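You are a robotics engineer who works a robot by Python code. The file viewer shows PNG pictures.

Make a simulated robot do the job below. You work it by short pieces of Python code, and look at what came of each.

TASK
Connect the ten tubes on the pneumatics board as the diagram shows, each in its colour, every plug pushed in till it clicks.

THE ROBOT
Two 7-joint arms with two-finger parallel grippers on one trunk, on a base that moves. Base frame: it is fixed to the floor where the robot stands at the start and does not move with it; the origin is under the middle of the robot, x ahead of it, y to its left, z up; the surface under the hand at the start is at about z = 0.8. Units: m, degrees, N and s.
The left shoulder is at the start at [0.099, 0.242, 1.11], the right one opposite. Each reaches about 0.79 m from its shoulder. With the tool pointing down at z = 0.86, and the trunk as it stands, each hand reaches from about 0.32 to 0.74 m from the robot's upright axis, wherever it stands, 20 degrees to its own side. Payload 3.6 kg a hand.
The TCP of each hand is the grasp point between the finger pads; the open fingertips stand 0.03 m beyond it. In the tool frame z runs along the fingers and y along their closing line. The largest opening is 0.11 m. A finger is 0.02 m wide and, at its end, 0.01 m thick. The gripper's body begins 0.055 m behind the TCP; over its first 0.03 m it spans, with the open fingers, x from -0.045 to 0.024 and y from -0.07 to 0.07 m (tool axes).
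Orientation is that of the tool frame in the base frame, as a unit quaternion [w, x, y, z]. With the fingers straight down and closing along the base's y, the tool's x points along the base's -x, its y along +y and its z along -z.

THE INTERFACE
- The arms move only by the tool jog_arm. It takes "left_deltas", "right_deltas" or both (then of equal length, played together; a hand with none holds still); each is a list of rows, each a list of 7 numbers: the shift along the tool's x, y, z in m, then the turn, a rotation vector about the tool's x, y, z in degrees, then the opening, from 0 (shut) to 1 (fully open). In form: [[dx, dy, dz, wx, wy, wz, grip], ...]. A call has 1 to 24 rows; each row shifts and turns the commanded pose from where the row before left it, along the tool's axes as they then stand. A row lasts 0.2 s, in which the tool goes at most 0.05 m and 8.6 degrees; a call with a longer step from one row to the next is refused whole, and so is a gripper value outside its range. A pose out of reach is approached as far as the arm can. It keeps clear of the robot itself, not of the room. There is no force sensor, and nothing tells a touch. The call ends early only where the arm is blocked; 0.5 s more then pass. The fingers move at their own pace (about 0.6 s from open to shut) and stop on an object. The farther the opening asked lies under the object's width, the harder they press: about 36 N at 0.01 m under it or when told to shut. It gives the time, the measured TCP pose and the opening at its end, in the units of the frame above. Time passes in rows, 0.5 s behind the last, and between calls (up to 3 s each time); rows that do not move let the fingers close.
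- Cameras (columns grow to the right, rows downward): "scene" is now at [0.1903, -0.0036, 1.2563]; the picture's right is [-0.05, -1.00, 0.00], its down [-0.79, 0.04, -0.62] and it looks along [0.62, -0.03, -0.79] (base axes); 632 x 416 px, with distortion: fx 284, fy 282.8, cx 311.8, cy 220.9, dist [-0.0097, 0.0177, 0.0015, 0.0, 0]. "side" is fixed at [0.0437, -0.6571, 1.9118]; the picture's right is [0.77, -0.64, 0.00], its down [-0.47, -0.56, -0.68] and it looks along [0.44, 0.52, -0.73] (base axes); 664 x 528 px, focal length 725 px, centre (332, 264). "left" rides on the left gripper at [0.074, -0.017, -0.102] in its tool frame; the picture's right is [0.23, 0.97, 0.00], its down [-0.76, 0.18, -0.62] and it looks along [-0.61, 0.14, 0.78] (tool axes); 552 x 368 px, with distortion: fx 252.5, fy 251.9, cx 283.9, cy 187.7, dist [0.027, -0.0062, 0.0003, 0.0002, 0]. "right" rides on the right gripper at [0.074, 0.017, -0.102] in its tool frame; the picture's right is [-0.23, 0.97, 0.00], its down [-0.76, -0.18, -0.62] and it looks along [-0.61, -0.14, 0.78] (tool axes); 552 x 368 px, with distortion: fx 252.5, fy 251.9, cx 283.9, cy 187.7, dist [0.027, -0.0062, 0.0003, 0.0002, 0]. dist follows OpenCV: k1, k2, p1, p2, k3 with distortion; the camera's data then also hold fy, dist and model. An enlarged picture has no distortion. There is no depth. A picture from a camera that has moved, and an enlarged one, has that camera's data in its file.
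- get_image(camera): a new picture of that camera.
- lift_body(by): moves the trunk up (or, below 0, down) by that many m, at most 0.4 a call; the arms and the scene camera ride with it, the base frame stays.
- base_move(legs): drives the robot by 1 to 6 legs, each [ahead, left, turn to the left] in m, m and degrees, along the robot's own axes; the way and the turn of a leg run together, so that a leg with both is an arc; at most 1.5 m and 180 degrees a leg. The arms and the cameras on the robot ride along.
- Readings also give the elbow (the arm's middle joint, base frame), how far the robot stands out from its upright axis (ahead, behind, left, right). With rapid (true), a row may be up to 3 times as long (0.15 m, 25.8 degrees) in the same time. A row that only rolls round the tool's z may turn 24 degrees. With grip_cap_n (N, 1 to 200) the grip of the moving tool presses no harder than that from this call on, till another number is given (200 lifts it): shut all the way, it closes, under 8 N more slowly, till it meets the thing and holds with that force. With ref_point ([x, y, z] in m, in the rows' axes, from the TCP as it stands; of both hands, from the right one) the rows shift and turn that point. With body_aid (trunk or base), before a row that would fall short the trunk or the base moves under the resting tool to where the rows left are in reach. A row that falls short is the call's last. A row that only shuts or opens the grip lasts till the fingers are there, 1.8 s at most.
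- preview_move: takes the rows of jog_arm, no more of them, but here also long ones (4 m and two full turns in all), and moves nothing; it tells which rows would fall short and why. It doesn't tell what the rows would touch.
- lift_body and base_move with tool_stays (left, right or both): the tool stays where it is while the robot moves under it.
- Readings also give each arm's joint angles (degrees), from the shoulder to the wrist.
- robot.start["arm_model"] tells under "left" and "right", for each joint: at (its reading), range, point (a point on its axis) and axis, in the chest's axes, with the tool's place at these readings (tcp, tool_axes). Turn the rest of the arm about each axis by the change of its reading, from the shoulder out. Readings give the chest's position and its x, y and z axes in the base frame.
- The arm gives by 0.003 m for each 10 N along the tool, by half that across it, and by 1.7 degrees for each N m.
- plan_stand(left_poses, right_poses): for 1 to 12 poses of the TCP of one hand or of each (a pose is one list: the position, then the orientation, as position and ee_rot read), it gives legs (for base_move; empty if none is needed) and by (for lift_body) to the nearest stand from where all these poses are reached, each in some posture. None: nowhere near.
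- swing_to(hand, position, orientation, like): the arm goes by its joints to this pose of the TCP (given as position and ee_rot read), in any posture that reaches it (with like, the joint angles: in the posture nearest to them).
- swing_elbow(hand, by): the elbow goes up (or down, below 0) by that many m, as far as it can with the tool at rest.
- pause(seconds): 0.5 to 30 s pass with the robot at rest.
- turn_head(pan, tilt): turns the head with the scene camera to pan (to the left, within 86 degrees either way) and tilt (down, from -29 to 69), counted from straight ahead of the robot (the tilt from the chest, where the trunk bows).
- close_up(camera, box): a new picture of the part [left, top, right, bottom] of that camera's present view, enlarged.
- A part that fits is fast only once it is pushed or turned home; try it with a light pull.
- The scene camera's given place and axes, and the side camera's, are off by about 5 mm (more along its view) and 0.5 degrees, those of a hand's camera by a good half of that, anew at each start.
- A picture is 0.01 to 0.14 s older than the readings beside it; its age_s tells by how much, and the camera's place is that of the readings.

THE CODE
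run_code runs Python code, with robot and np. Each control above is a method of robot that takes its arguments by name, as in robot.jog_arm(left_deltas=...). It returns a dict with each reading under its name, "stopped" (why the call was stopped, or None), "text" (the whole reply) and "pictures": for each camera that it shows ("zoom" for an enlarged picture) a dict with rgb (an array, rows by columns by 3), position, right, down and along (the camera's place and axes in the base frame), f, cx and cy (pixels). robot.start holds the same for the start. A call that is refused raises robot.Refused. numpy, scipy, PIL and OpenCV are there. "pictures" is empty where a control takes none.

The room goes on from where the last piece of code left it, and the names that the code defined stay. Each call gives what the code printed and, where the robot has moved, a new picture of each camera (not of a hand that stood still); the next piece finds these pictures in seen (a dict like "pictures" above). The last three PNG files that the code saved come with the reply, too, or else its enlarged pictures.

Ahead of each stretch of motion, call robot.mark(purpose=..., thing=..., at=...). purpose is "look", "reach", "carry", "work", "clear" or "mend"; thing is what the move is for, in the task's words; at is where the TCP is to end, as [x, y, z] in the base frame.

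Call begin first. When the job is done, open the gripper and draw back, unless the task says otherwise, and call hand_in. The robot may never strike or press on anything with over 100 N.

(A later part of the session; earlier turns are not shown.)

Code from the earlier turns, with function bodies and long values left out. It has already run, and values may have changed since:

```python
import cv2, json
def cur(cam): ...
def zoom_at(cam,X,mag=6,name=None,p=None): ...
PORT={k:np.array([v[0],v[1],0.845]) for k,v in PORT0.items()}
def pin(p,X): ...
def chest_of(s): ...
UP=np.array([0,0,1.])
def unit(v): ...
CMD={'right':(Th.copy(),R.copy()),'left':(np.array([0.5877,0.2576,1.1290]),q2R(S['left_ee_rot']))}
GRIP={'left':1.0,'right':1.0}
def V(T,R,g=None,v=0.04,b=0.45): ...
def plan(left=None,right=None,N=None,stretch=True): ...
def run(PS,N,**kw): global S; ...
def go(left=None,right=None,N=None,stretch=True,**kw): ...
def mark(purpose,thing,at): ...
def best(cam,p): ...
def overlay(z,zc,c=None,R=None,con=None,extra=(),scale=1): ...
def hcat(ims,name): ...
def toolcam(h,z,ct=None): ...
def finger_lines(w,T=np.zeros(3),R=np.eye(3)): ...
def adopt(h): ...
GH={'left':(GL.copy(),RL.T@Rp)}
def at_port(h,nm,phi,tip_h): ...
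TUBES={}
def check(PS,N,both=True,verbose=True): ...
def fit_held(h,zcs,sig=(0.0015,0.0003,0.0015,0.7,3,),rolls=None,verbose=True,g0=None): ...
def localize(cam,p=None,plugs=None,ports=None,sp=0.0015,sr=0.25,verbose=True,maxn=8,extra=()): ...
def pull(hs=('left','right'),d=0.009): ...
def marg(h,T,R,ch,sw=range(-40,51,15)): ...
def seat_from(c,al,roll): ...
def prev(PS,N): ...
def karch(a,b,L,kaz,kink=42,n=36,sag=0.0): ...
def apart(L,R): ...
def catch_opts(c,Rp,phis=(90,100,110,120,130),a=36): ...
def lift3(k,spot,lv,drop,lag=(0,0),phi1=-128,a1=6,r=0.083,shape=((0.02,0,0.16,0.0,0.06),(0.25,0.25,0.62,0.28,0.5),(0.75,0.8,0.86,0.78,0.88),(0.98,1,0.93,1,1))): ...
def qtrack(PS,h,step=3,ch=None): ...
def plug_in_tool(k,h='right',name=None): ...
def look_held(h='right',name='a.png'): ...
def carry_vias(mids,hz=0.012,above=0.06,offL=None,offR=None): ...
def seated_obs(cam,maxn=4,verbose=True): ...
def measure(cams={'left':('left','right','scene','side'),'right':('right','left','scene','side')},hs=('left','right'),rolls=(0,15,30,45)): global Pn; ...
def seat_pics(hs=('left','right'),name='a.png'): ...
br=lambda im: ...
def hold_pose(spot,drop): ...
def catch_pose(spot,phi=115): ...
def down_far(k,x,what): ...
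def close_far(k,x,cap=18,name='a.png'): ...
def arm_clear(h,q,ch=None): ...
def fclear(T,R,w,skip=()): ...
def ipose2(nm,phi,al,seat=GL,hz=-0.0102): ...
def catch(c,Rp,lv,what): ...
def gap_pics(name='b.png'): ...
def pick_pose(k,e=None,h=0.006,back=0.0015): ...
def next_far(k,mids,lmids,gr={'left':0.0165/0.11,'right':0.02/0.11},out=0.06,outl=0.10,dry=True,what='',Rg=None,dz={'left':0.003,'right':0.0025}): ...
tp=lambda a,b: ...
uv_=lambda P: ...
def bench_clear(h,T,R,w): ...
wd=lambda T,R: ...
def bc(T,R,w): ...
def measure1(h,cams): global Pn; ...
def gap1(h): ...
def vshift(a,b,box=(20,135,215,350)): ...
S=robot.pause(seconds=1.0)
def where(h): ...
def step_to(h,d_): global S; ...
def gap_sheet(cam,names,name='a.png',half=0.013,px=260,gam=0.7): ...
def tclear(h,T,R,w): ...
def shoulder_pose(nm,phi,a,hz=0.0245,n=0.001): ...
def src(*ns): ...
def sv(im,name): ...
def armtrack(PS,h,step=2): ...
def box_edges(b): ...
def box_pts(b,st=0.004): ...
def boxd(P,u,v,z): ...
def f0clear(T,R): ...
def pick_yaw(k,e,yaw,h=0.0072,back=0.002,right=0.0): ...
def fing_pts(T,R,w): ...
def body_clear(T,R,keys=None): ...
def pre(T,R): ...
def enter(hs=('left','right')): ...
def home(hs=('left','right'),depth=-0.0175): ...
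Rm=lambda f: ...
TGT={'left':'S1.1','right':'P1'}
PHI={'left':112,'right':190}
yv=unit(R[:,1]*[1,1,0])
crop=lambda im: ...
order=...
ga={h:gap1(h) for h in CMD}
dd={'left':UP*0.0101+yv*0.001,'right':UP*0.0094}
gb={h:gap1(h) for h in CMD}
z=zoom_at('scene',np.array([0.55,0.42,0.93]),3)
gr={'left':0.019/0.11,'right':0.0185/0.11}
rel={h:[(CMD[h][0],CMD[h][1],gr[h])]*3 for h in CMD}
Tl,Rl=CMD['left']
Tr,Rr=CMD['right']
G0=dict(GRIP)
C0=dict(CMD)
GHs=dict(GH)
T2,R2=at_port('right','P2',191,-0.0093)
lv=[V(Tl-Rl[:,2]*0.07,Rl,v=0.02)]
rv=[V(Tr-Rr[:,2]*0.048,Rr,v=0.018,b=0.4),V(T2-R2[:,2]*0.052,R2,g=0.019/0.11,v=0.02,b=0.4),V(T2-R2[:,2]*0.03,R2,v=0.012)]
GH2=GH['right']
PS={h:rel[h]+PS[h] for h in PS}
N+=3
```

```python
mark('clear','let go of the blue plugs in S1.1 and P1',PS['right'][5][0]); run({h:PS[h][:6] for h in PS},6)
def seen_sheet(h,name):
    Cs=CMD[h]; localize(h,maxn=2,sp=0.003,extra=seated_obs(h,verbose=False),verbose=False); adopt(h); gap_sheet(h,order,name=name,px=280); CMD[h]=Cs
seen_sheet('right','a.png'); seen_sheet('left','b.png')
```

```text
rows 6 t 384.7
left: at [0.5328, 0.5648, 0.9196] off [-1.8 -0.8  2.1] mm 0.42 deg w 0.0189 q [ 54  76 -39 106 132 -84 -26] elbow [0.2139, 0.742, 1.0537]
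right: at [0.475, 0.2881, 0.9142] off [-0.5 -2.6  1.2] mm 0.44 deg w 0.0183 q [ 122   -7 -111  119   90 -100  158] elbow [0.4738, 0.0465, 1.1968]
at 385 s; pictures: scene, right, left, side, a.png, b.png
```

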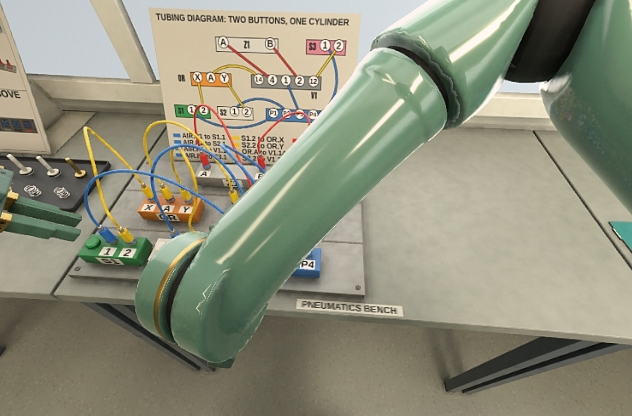

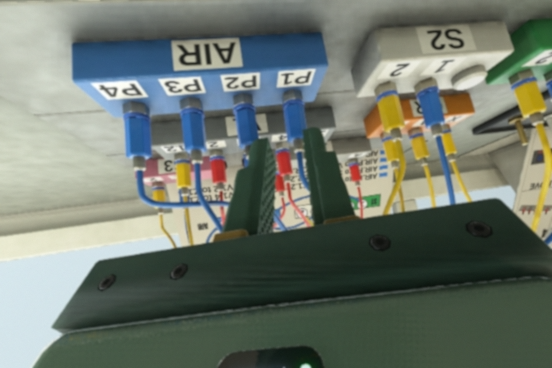

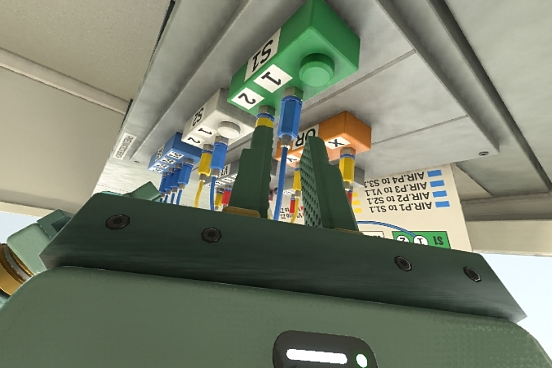

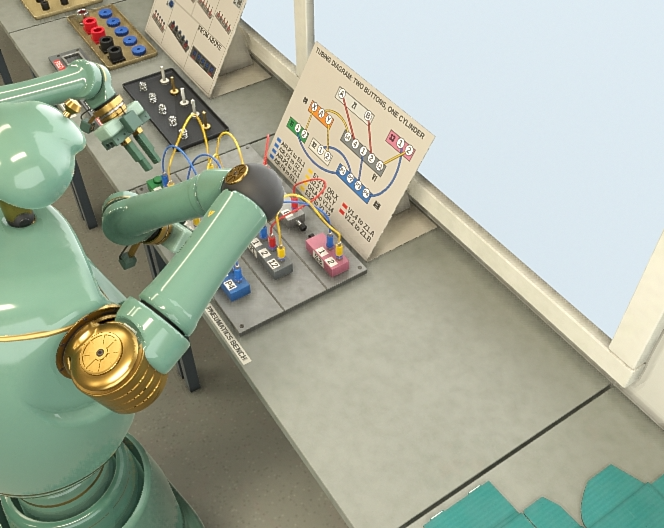

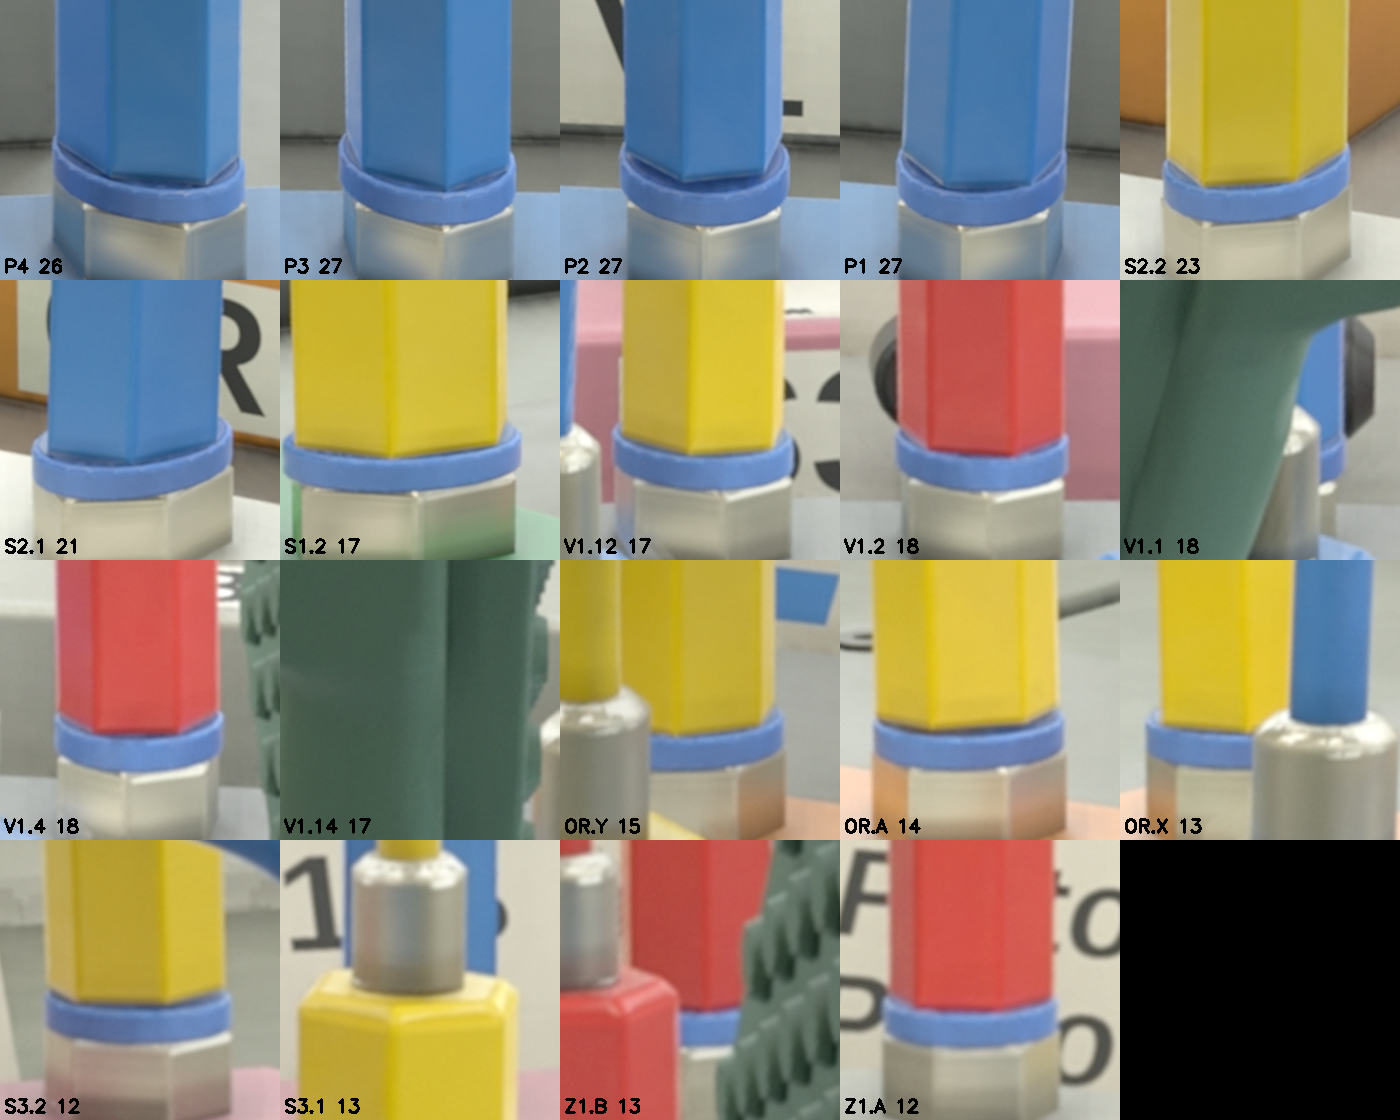

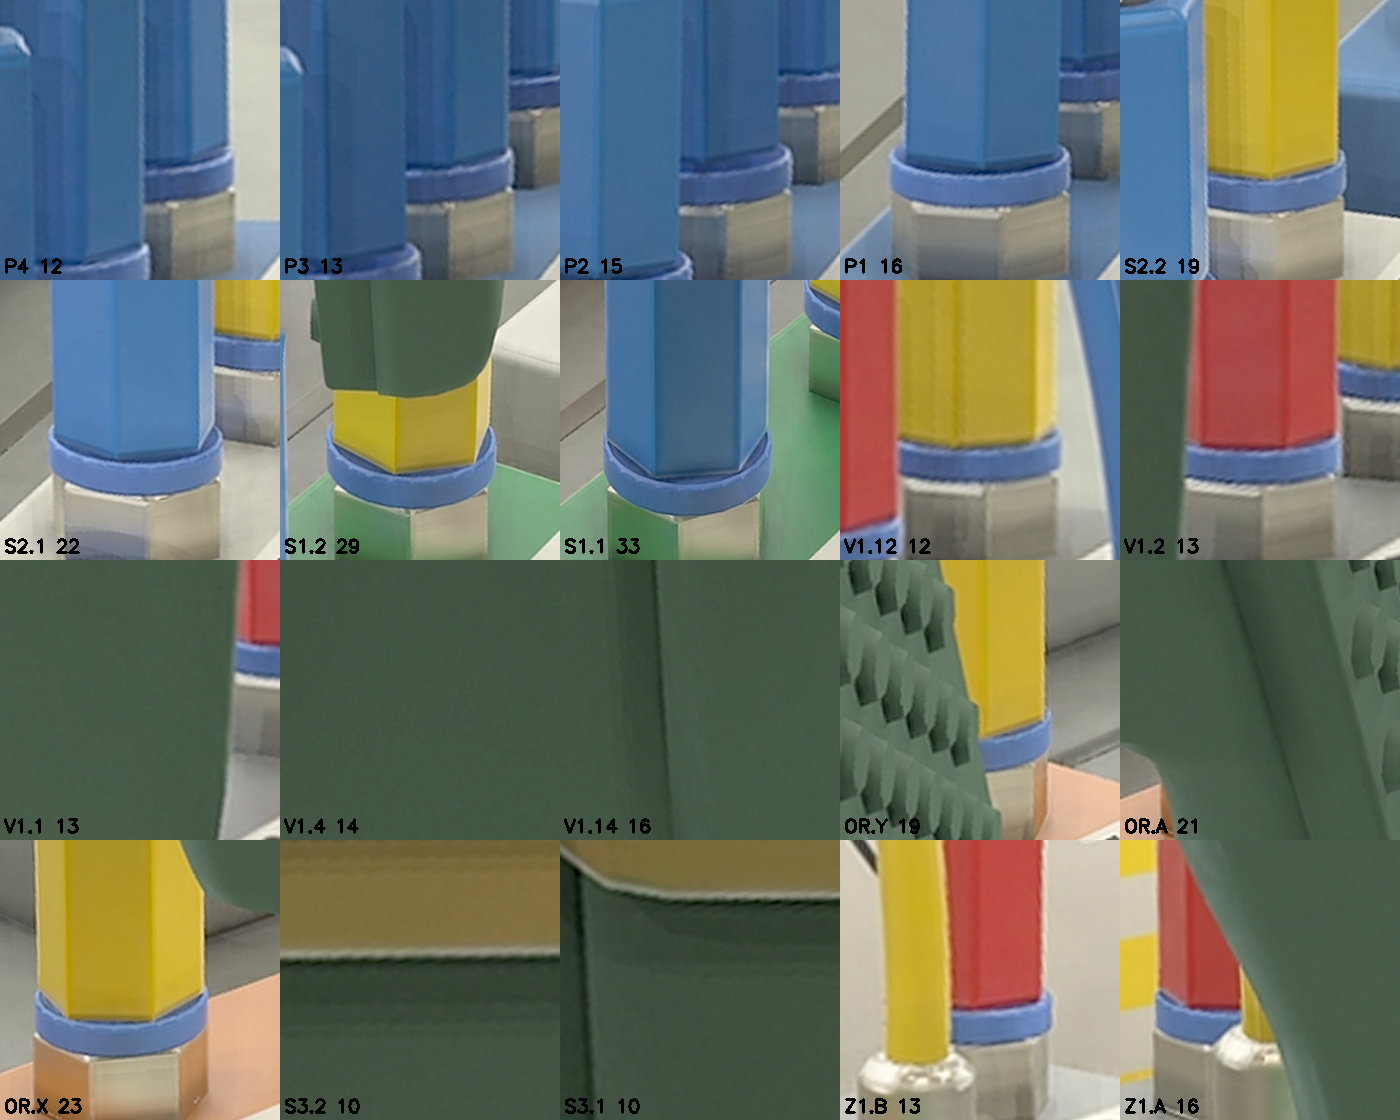

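```python
mark('reach','blue plug in P2, to press it fully home',T2); run({h:PS[h][6:] for h in PS},N-6)
L=localize('right',maxn=2,sp=0.002,extra=seated_obs('right')); adopt('right')
z=zoom_at('right',PORT['P2']+UP*0.012,4); zc=best('right',z)
ex=[(PORT[nm]+0.0078*np.array([np.cos(a),np.sin(a),0]),PORT[nm]+0.0078*np.array([np.cos(a+0.3),np.sin(a+0.3),0])) for a in np.arange(0,6.3,0.3) for nm in('P1','P2','P3')]
sv(br(overlay(z,zc,extra=ex,scale=2)),'b.png'); gap_sheet('right',order,name='a.png',px=280)
```

```text
rows 4 t 385.9
left: at [0.5273, 0.5792, 0.9412] off [-1.5 -0.6  2.3] mm 0.42 deg w 0.0189 q [ 55  79 -38 106 137 -88 -26] elbow [0.2067, 0.748, 1.0628]
right: at [0.484, 0.2587, 0.907] off [ 0.1 -0.6 -0.3] mm 0.24 deg w 0.0183 q [ 120    0 -111  123   88  -96  152] elbow [0.4827, 0.0031, 1.1854]
   S2.2 [12.1 -3.5] 0.11
   V1.12 [-1.6 -2.2] 0.82
   OR.Y [-1.6 -2. ] 0.88
   OR.A [-1.8  0.9] 0.83
   S3.2 [-2.2 -2.4] 0.79
right seen ['V1.12*', 'OR.Y*', 'S3.2*'] dropped ['OR.A*'] rms 0.16 
   true-cmd mm [-0.2 -1.1 -1.9] deg [ 0.06  0.1  -0.24]
at 386 s; pictures: scene, right, left, side, b.png, a.png
```

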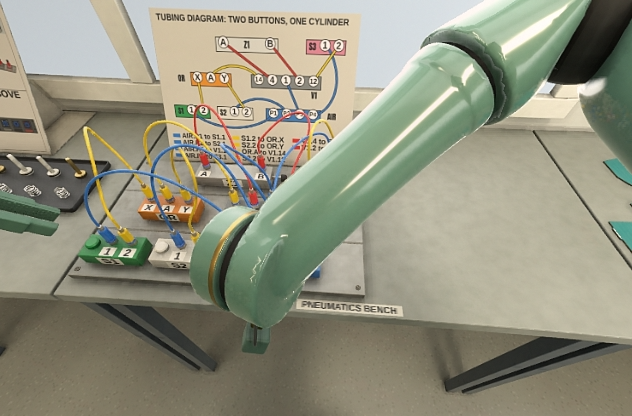

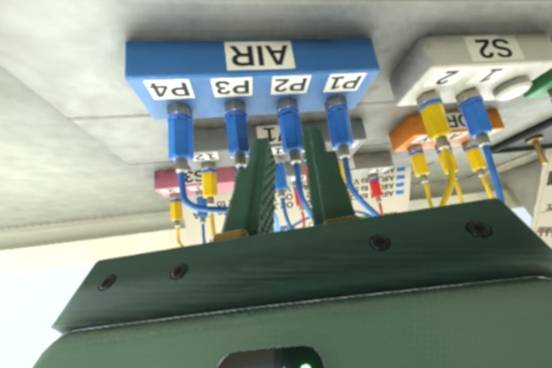

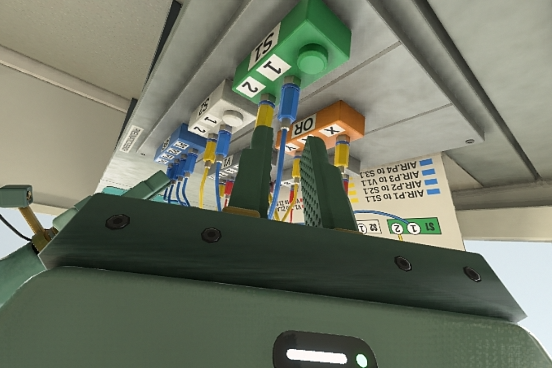

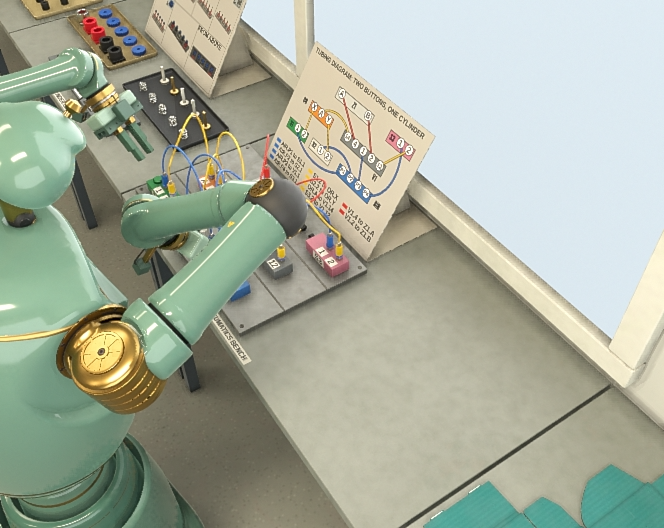

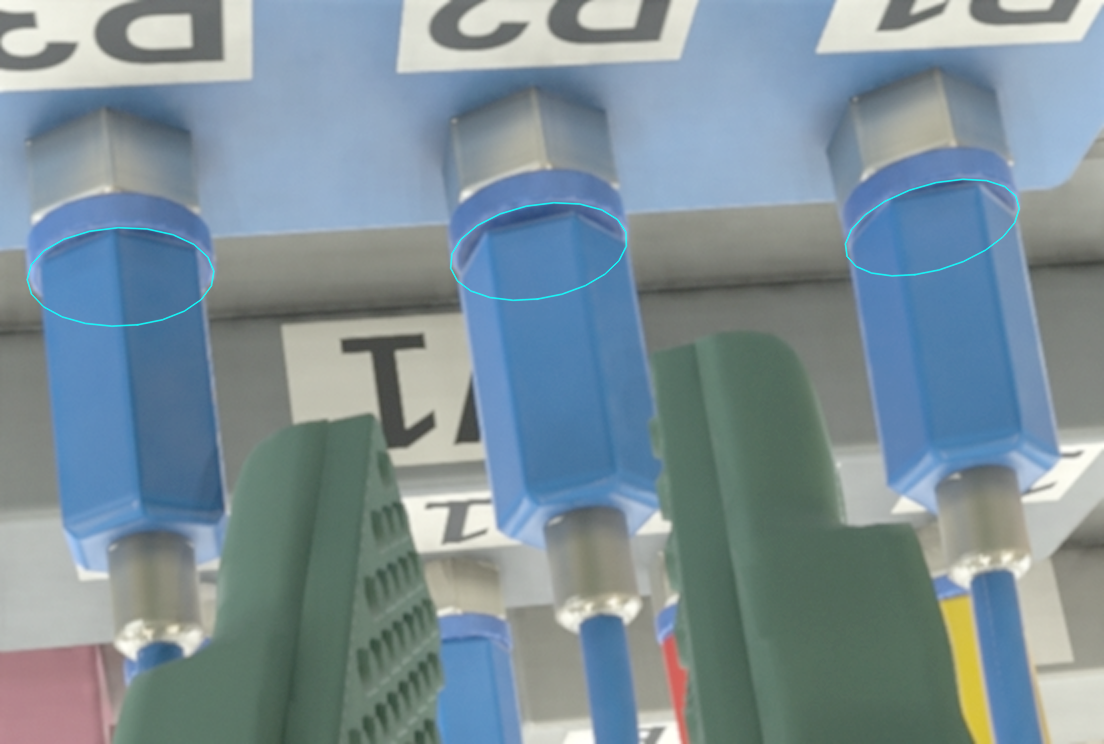

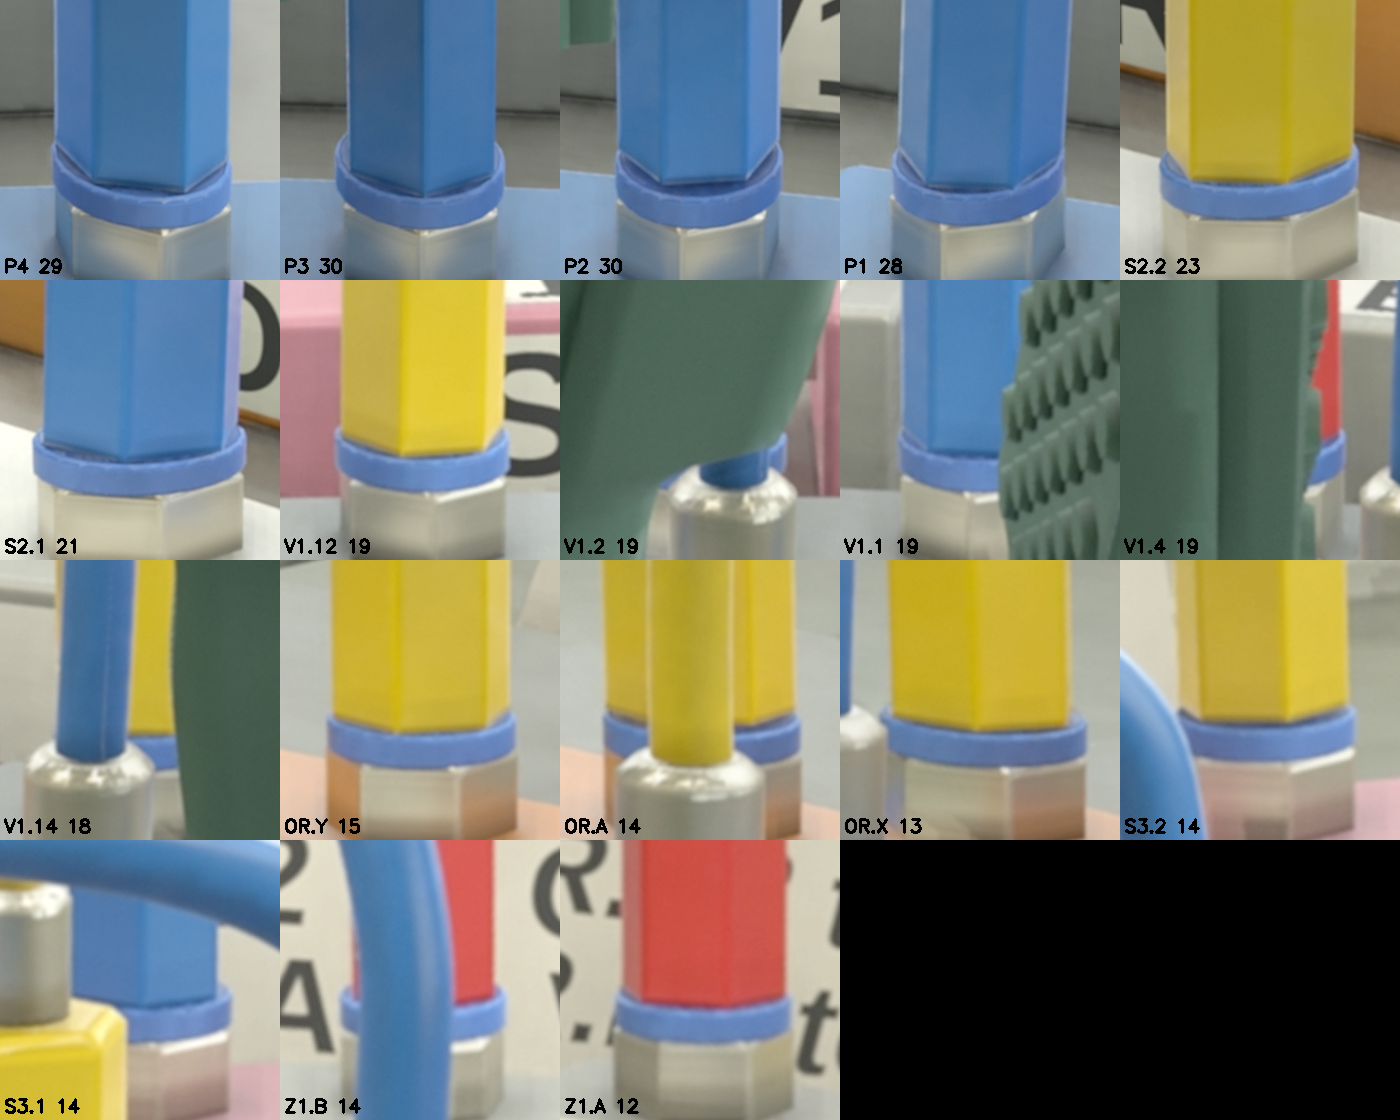

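```python
GH['right']=GH2; TGT['right']='P2'; PHI['right']=191
T2,R2=at_port('right','P2',191,-0.0093)
go(right=[V(T2-R2[:,2]*0.02,R2,g=0.02/0.11,v=0.008,b=0.3),V(T2,R2,v=0.008)])
where('right')
z=zoom_at('right',GH['right'][0]+GH['right'][1][:,0]*0.004,5,p=toolcam('right',cur('right')))
g=fit_held('right',[dict(best('right',z),own=True)],sig=(0.002,0.002,0.0007,1,1),rolls=[0,15,30,45])
hcat([br(overlay(z,toolcam('right',z),*g,extra=finger_lines(S['right_width'])))],'a.png')
```

```text
rows 5 t 387.3
right: at [0.5041, 0.2615, 0.8835] off [ 2.5 -1.2  0.2] mm 0.24 deg w 0.0192 q [ 116    1 -113  119   84  -94  148] elbow [0.4884, 0.0008, 1.1637]
t 387.3 right tip [ 2.1 -0.7 -9. ] cmd tip z -9.3 give 0.4 axis [-0.001  0.001 -1.   ]
right seat [-1.4   0.9  26.65] alpha 37.4 yaw 0.1 roll 58 shift s,y,n [-0.21  0.9  -2.79] scores [92, 91, 79, 92] [164] view offs [-0. -0.]
at 387 s; pictures: scene, right, side, a.png
```

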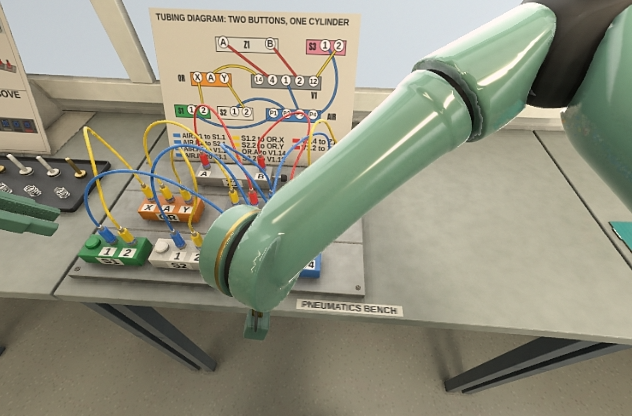

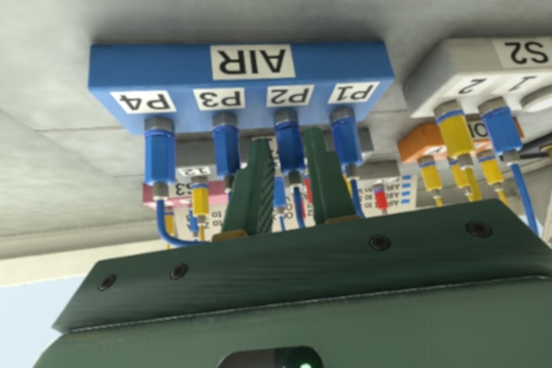

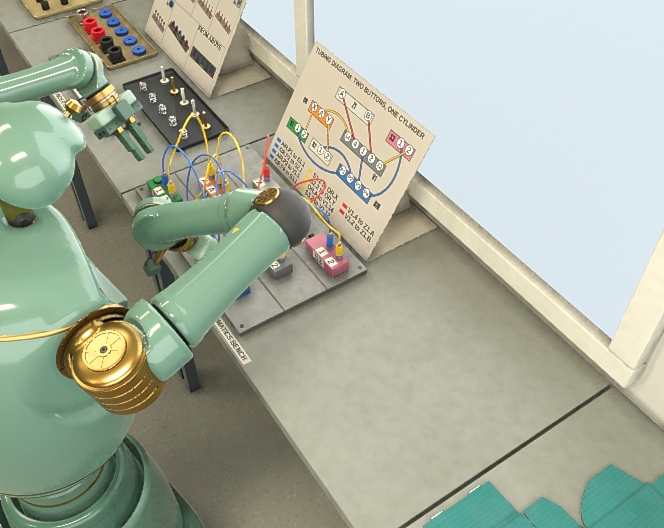

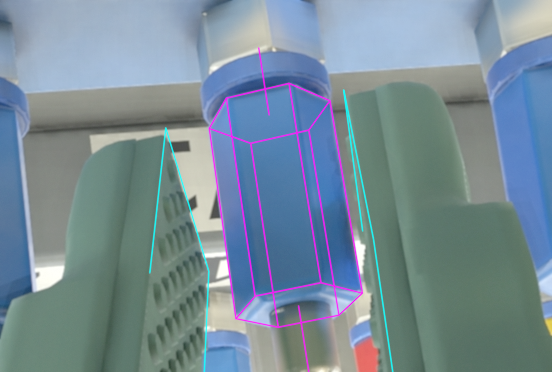

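```python
GH['right']=(g[0]*[1,0,1],g[1]); g0_=gap1('right')
T,R=CMD['right']; T1=T+R[:,1]*0.0009
mark('work','press the blue plug home in P2',T1-UP*0.008)
run({'right':[(T1,R,0.016/0.11),(T1,R,0.0),(T1,R,0.0),(T1,R,0.0)]+[(T1-UP*d,R,0.0) for d in(0.002,0.0055,0.0085)]},7)
ga={'right':gap1('right')}; print(vshift(g0_,ga['right'])); where('right')
sv(np.hstack([crop(g0_),crop(ga['right'])]),'a.png')
```

```text
rows 7 t 389.2
right: at [0.5036, 0.2633, 0.8838] off [ 2.1 -0.3  9. ] mm 0.53 deg w 0.0135 q [ 116    0 -114  119   83  -95  149] elbow [0.4895, 0.0025, 1.1605]
(-1.77, -5)
t 389.2 right tip [-1.7 -0.3 -9. ] cmd tip z -17.6 give 8.6 axis [-0.006  0.004 -1.   ]
at 389 s; pictures: scene, right, side, a.png
```

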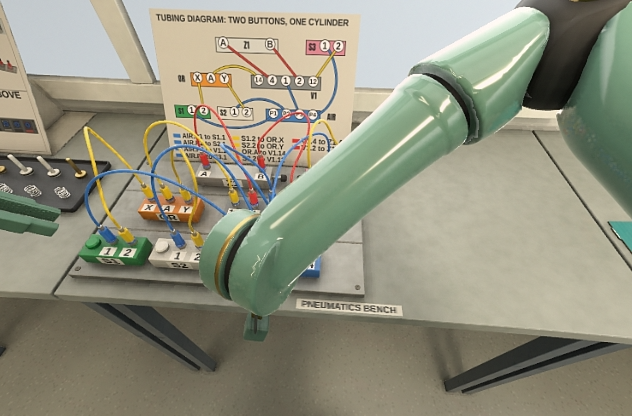

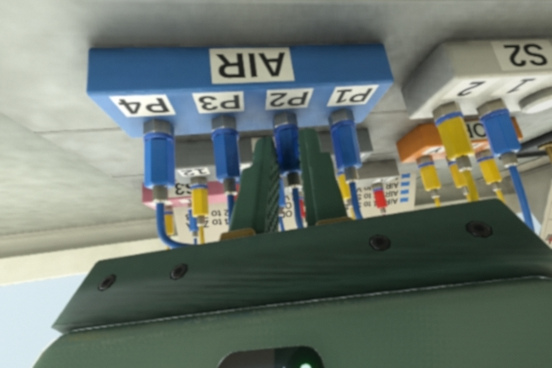

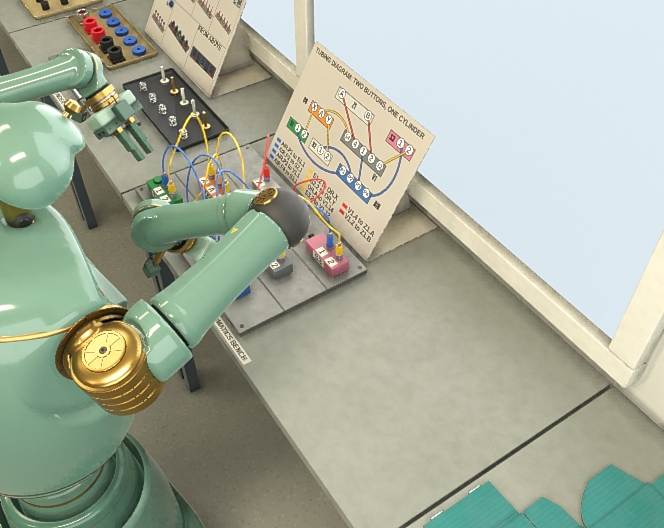

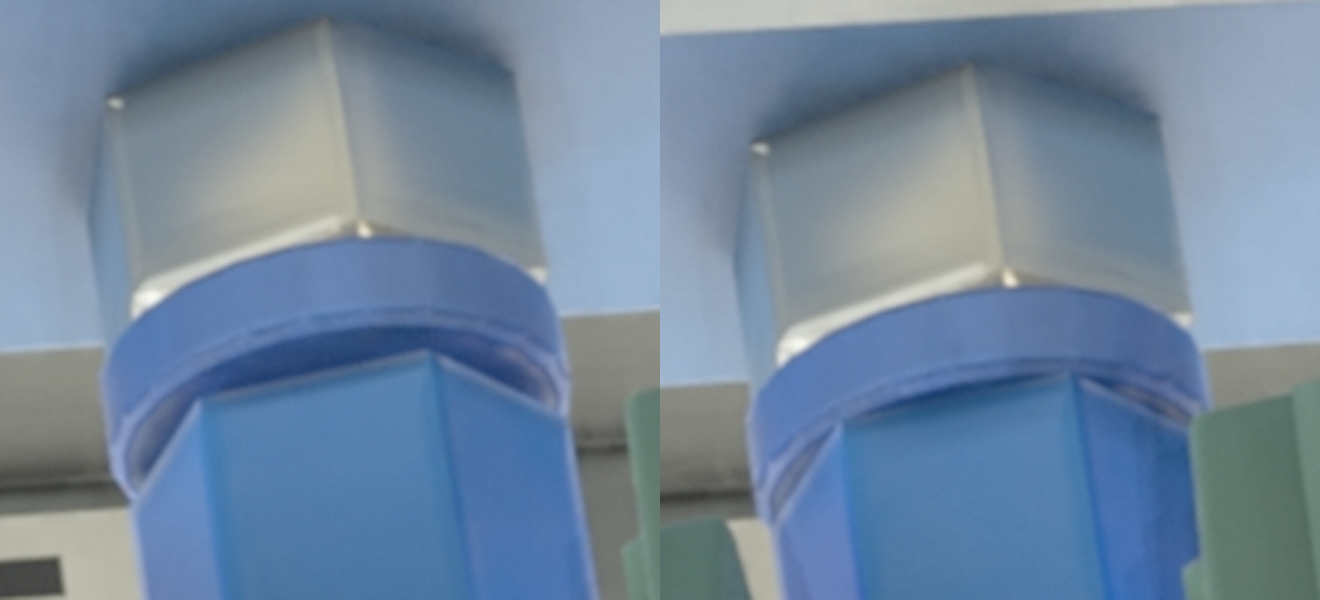

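```python
pull(hs=('right',),d=0.0104)
gb={'right':gap1('right')}; print(vshift(ga['right'],gb['right'])); where('right')
sv(np.hstack([crop(ga['right']),crop(gb['right'])]),'a.png')
```

```text
rows 3 t 390.0
right: at [0.5049, 0.2632, 0.8843] off [ 3.4 -0.4 -0.9] mm 0.47 deg w 0.0135 q [ 116    1 -113  119   84  -94  148] elbow [0.4888, 0.0044, 1.1669]
(0.22, 0)
t 390.0 right tip [ -1.2  -0.5 -10. ] cmd tip z -7.2 give -2.8 axis [-0.012 -0.001 -1.   ]
at 390 s; pictures: scene, side, a.png
```

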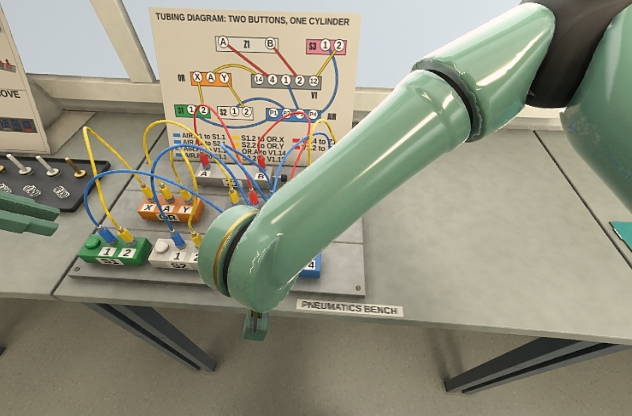

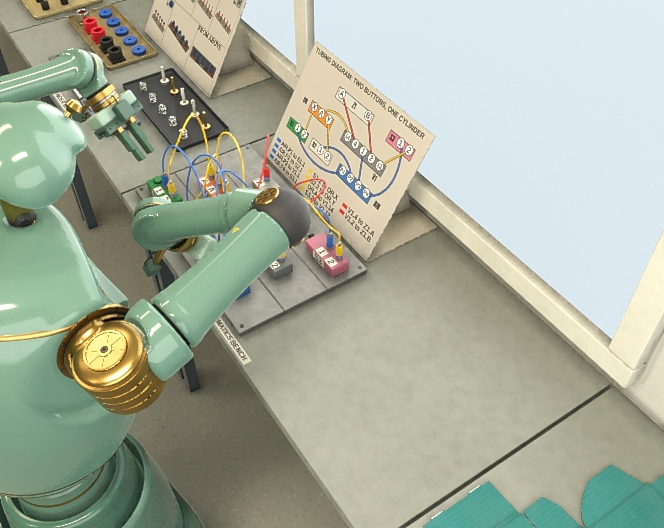

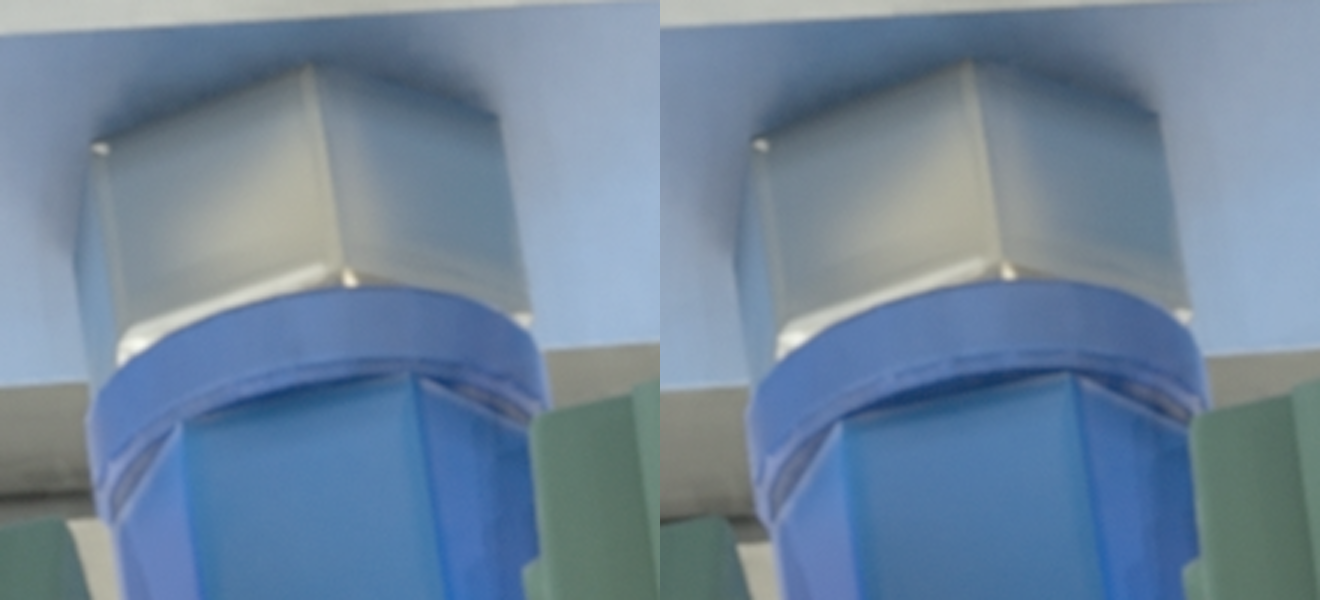

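```python
T,R=CMD['right']; T1=T-UP*0.004; gO=0.0195/0.11
rel=[(T1,R,0.0),(T1,R,0.0),(T1,R,gO),(T1+UP*0.001,R,gO),(T1+UP*0.0015,R,gO)]
C0=dict(CMD); G0=dict(GRIP); CMD['right']=(rel[-1][0],R); GRIP['right']=gO
PS,N=plan(None,[V(rel[-1][0]-R[:,2]*0.055,R,v=0.018)]); CMD.update(C0); GRIP.update(G0)
PS={'right':rel+PS['right']}; N+=5
mark('clear','let go of the blue plug in P2',PS['right'][-1][0]); run(PS,N)
seen_sheet('right','a.png')
```

```text
rows 10 t 393.2
right: at [0.4705, 0.256, 0.9283] off [ 1.5 -1.3  1.7] mm 0.41 deg w 0.0198 q [ 124    0 -109  126   93  -97  153] elbow [0.4765, 0.0025, 1.2079]
at 393 s; pictures: scene, right, side, a.png
```

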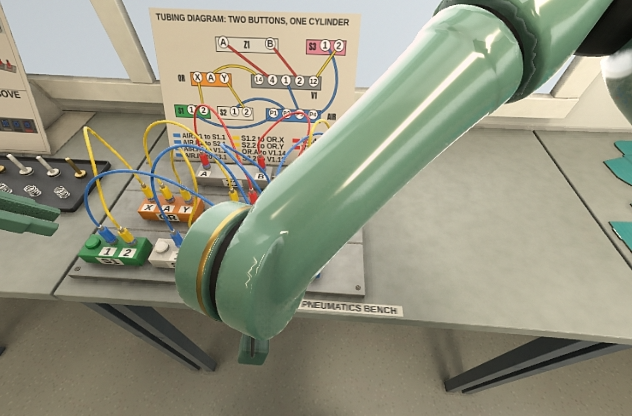

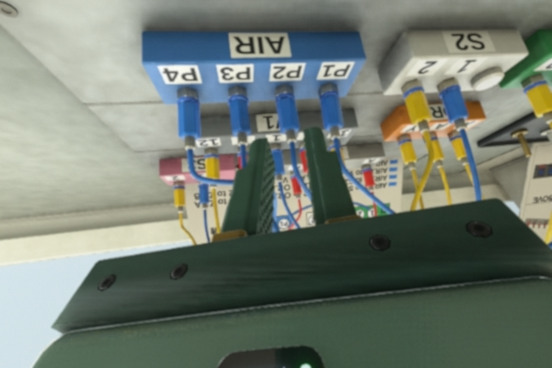

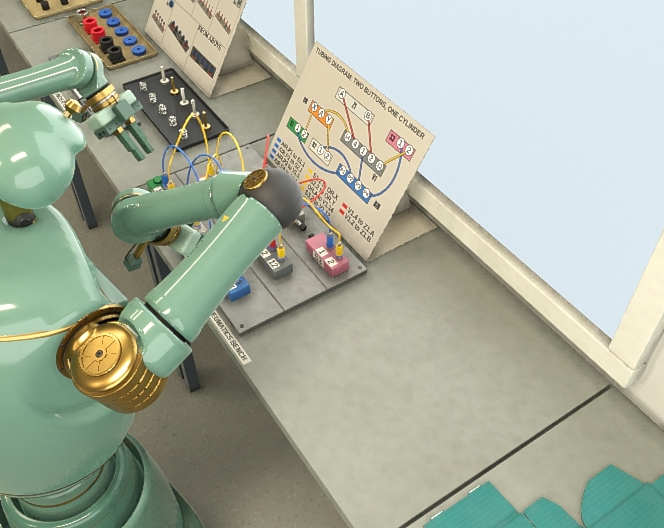

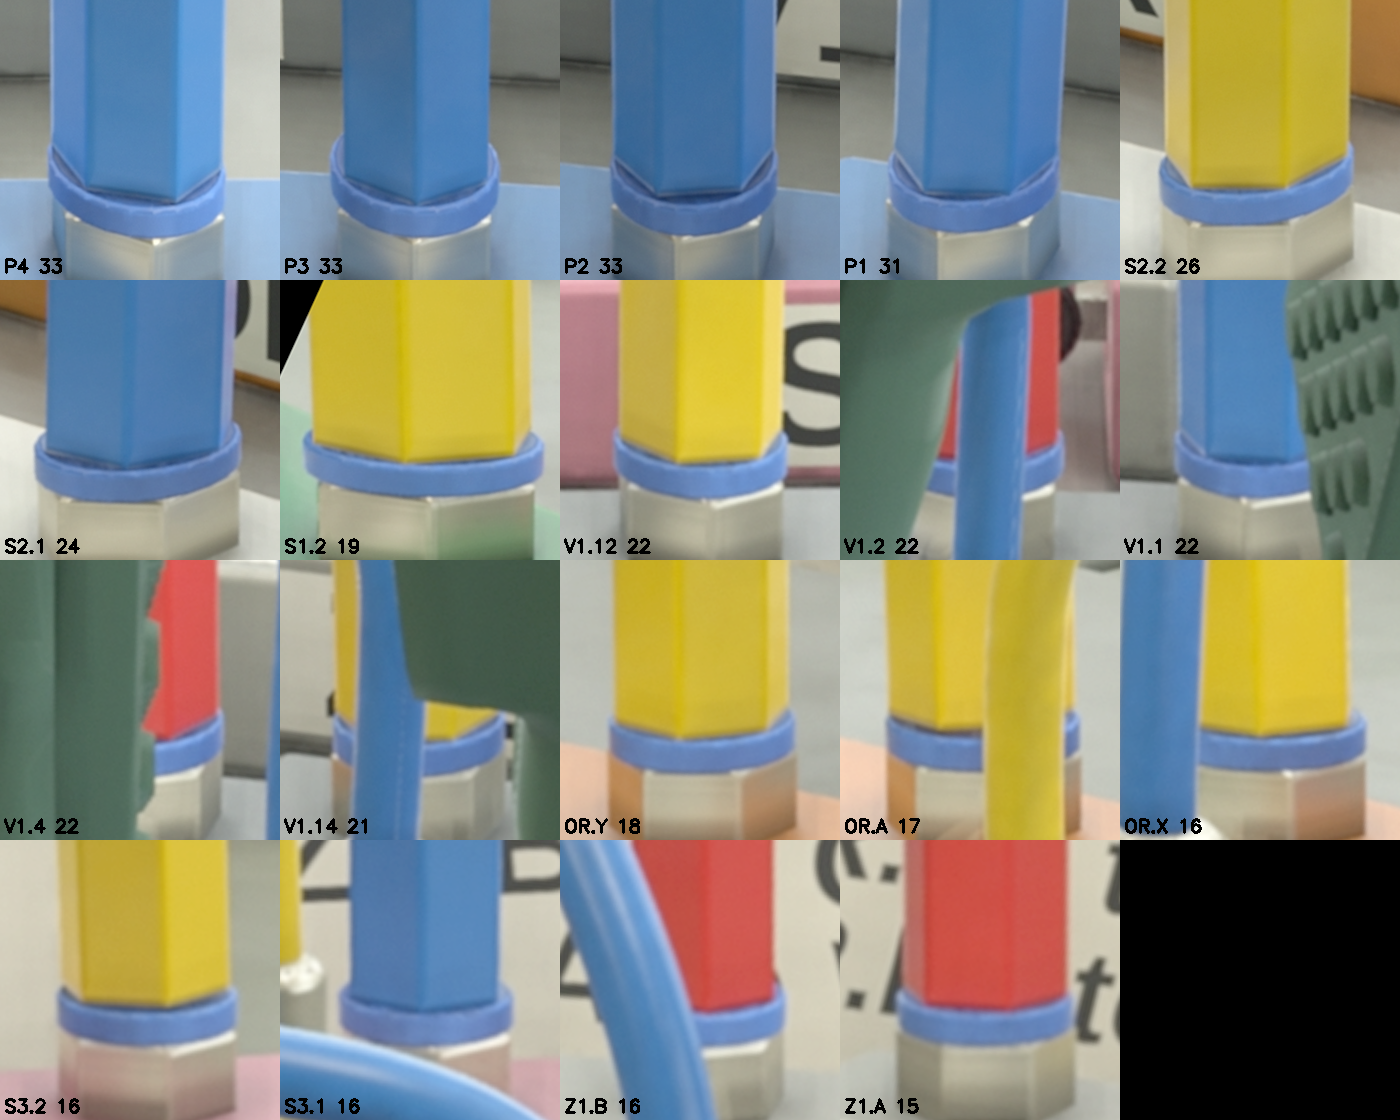

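```python
def straight(cam,nm,pc,ppm=24,W=480,H=330,up0=0.001):
    X=PORT[nm]+UP*up0; z=zoom_at(cam,X,6,p=pc); zc=best(cam,z); D=X-zc['position']; d=np.linalg.norm(D); a=D/d; r=unit(np.cross(a,UP)); u=np.cross(r,a)
    xs,ys=np.meshgrid((np.arange(W)-W/2)/ppm/1000,(H/2-np.arange(H))/ppm/1000)
    P=X+xs[...,None]*r+ys[...,None]*u; uv=pin(zc,P.reshape(-1,3)).reshape(H,W,2).astype(np.float32)-0.5
    return cv2.remap(z['rgb'],uv[...,0],uv[...,1],cv2.INTER_CUBIC),np.degrees(np.arcsin(-a[2])),d
def sheet2(cam,names,name,cols=3):
    Cs=CMD.get(cam)
    if cam in CMD: localize(cam,maxn=2,sp=0.003,extra=seated_obs(cam,verbose=False),verbose=False); adopt(cam)
    pc=best(cam,cur(cam)); ims=[]; out={}
    for nm in names:
        im,el,d=straight(cam,nm,pc); out[nm]=(im,el,d); im=br(im).copy(); cv2.putText(im,'%s %d'%(nm,el),(4,24),0,0.7,(0,0,0),2); ims.append(im)
    if Cs is not None: CMD[cam]=Cs
    rows=[ims[i:i+cols] for i in range(0,len(ims),cols)]; sv(np.vstack([np.hstack(r+[np.zeros_like(r[0])]*(cols-len(r))) for r in rows]),name); return out
GR=sheet2('right',['OR.Y','OR.A','OR.X','S3.2','S3.1','Z1.A','S1.2','V1.12','S2.1'],'a.png')
GLs=sheet2('left',['OR.Y','OR.A','OR.X','S1.1','S1.2','S2.1','P1','V1.14','Z1.B'],'b.png')
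```

```text
at 393 s; pictures: a.png, b.png
```

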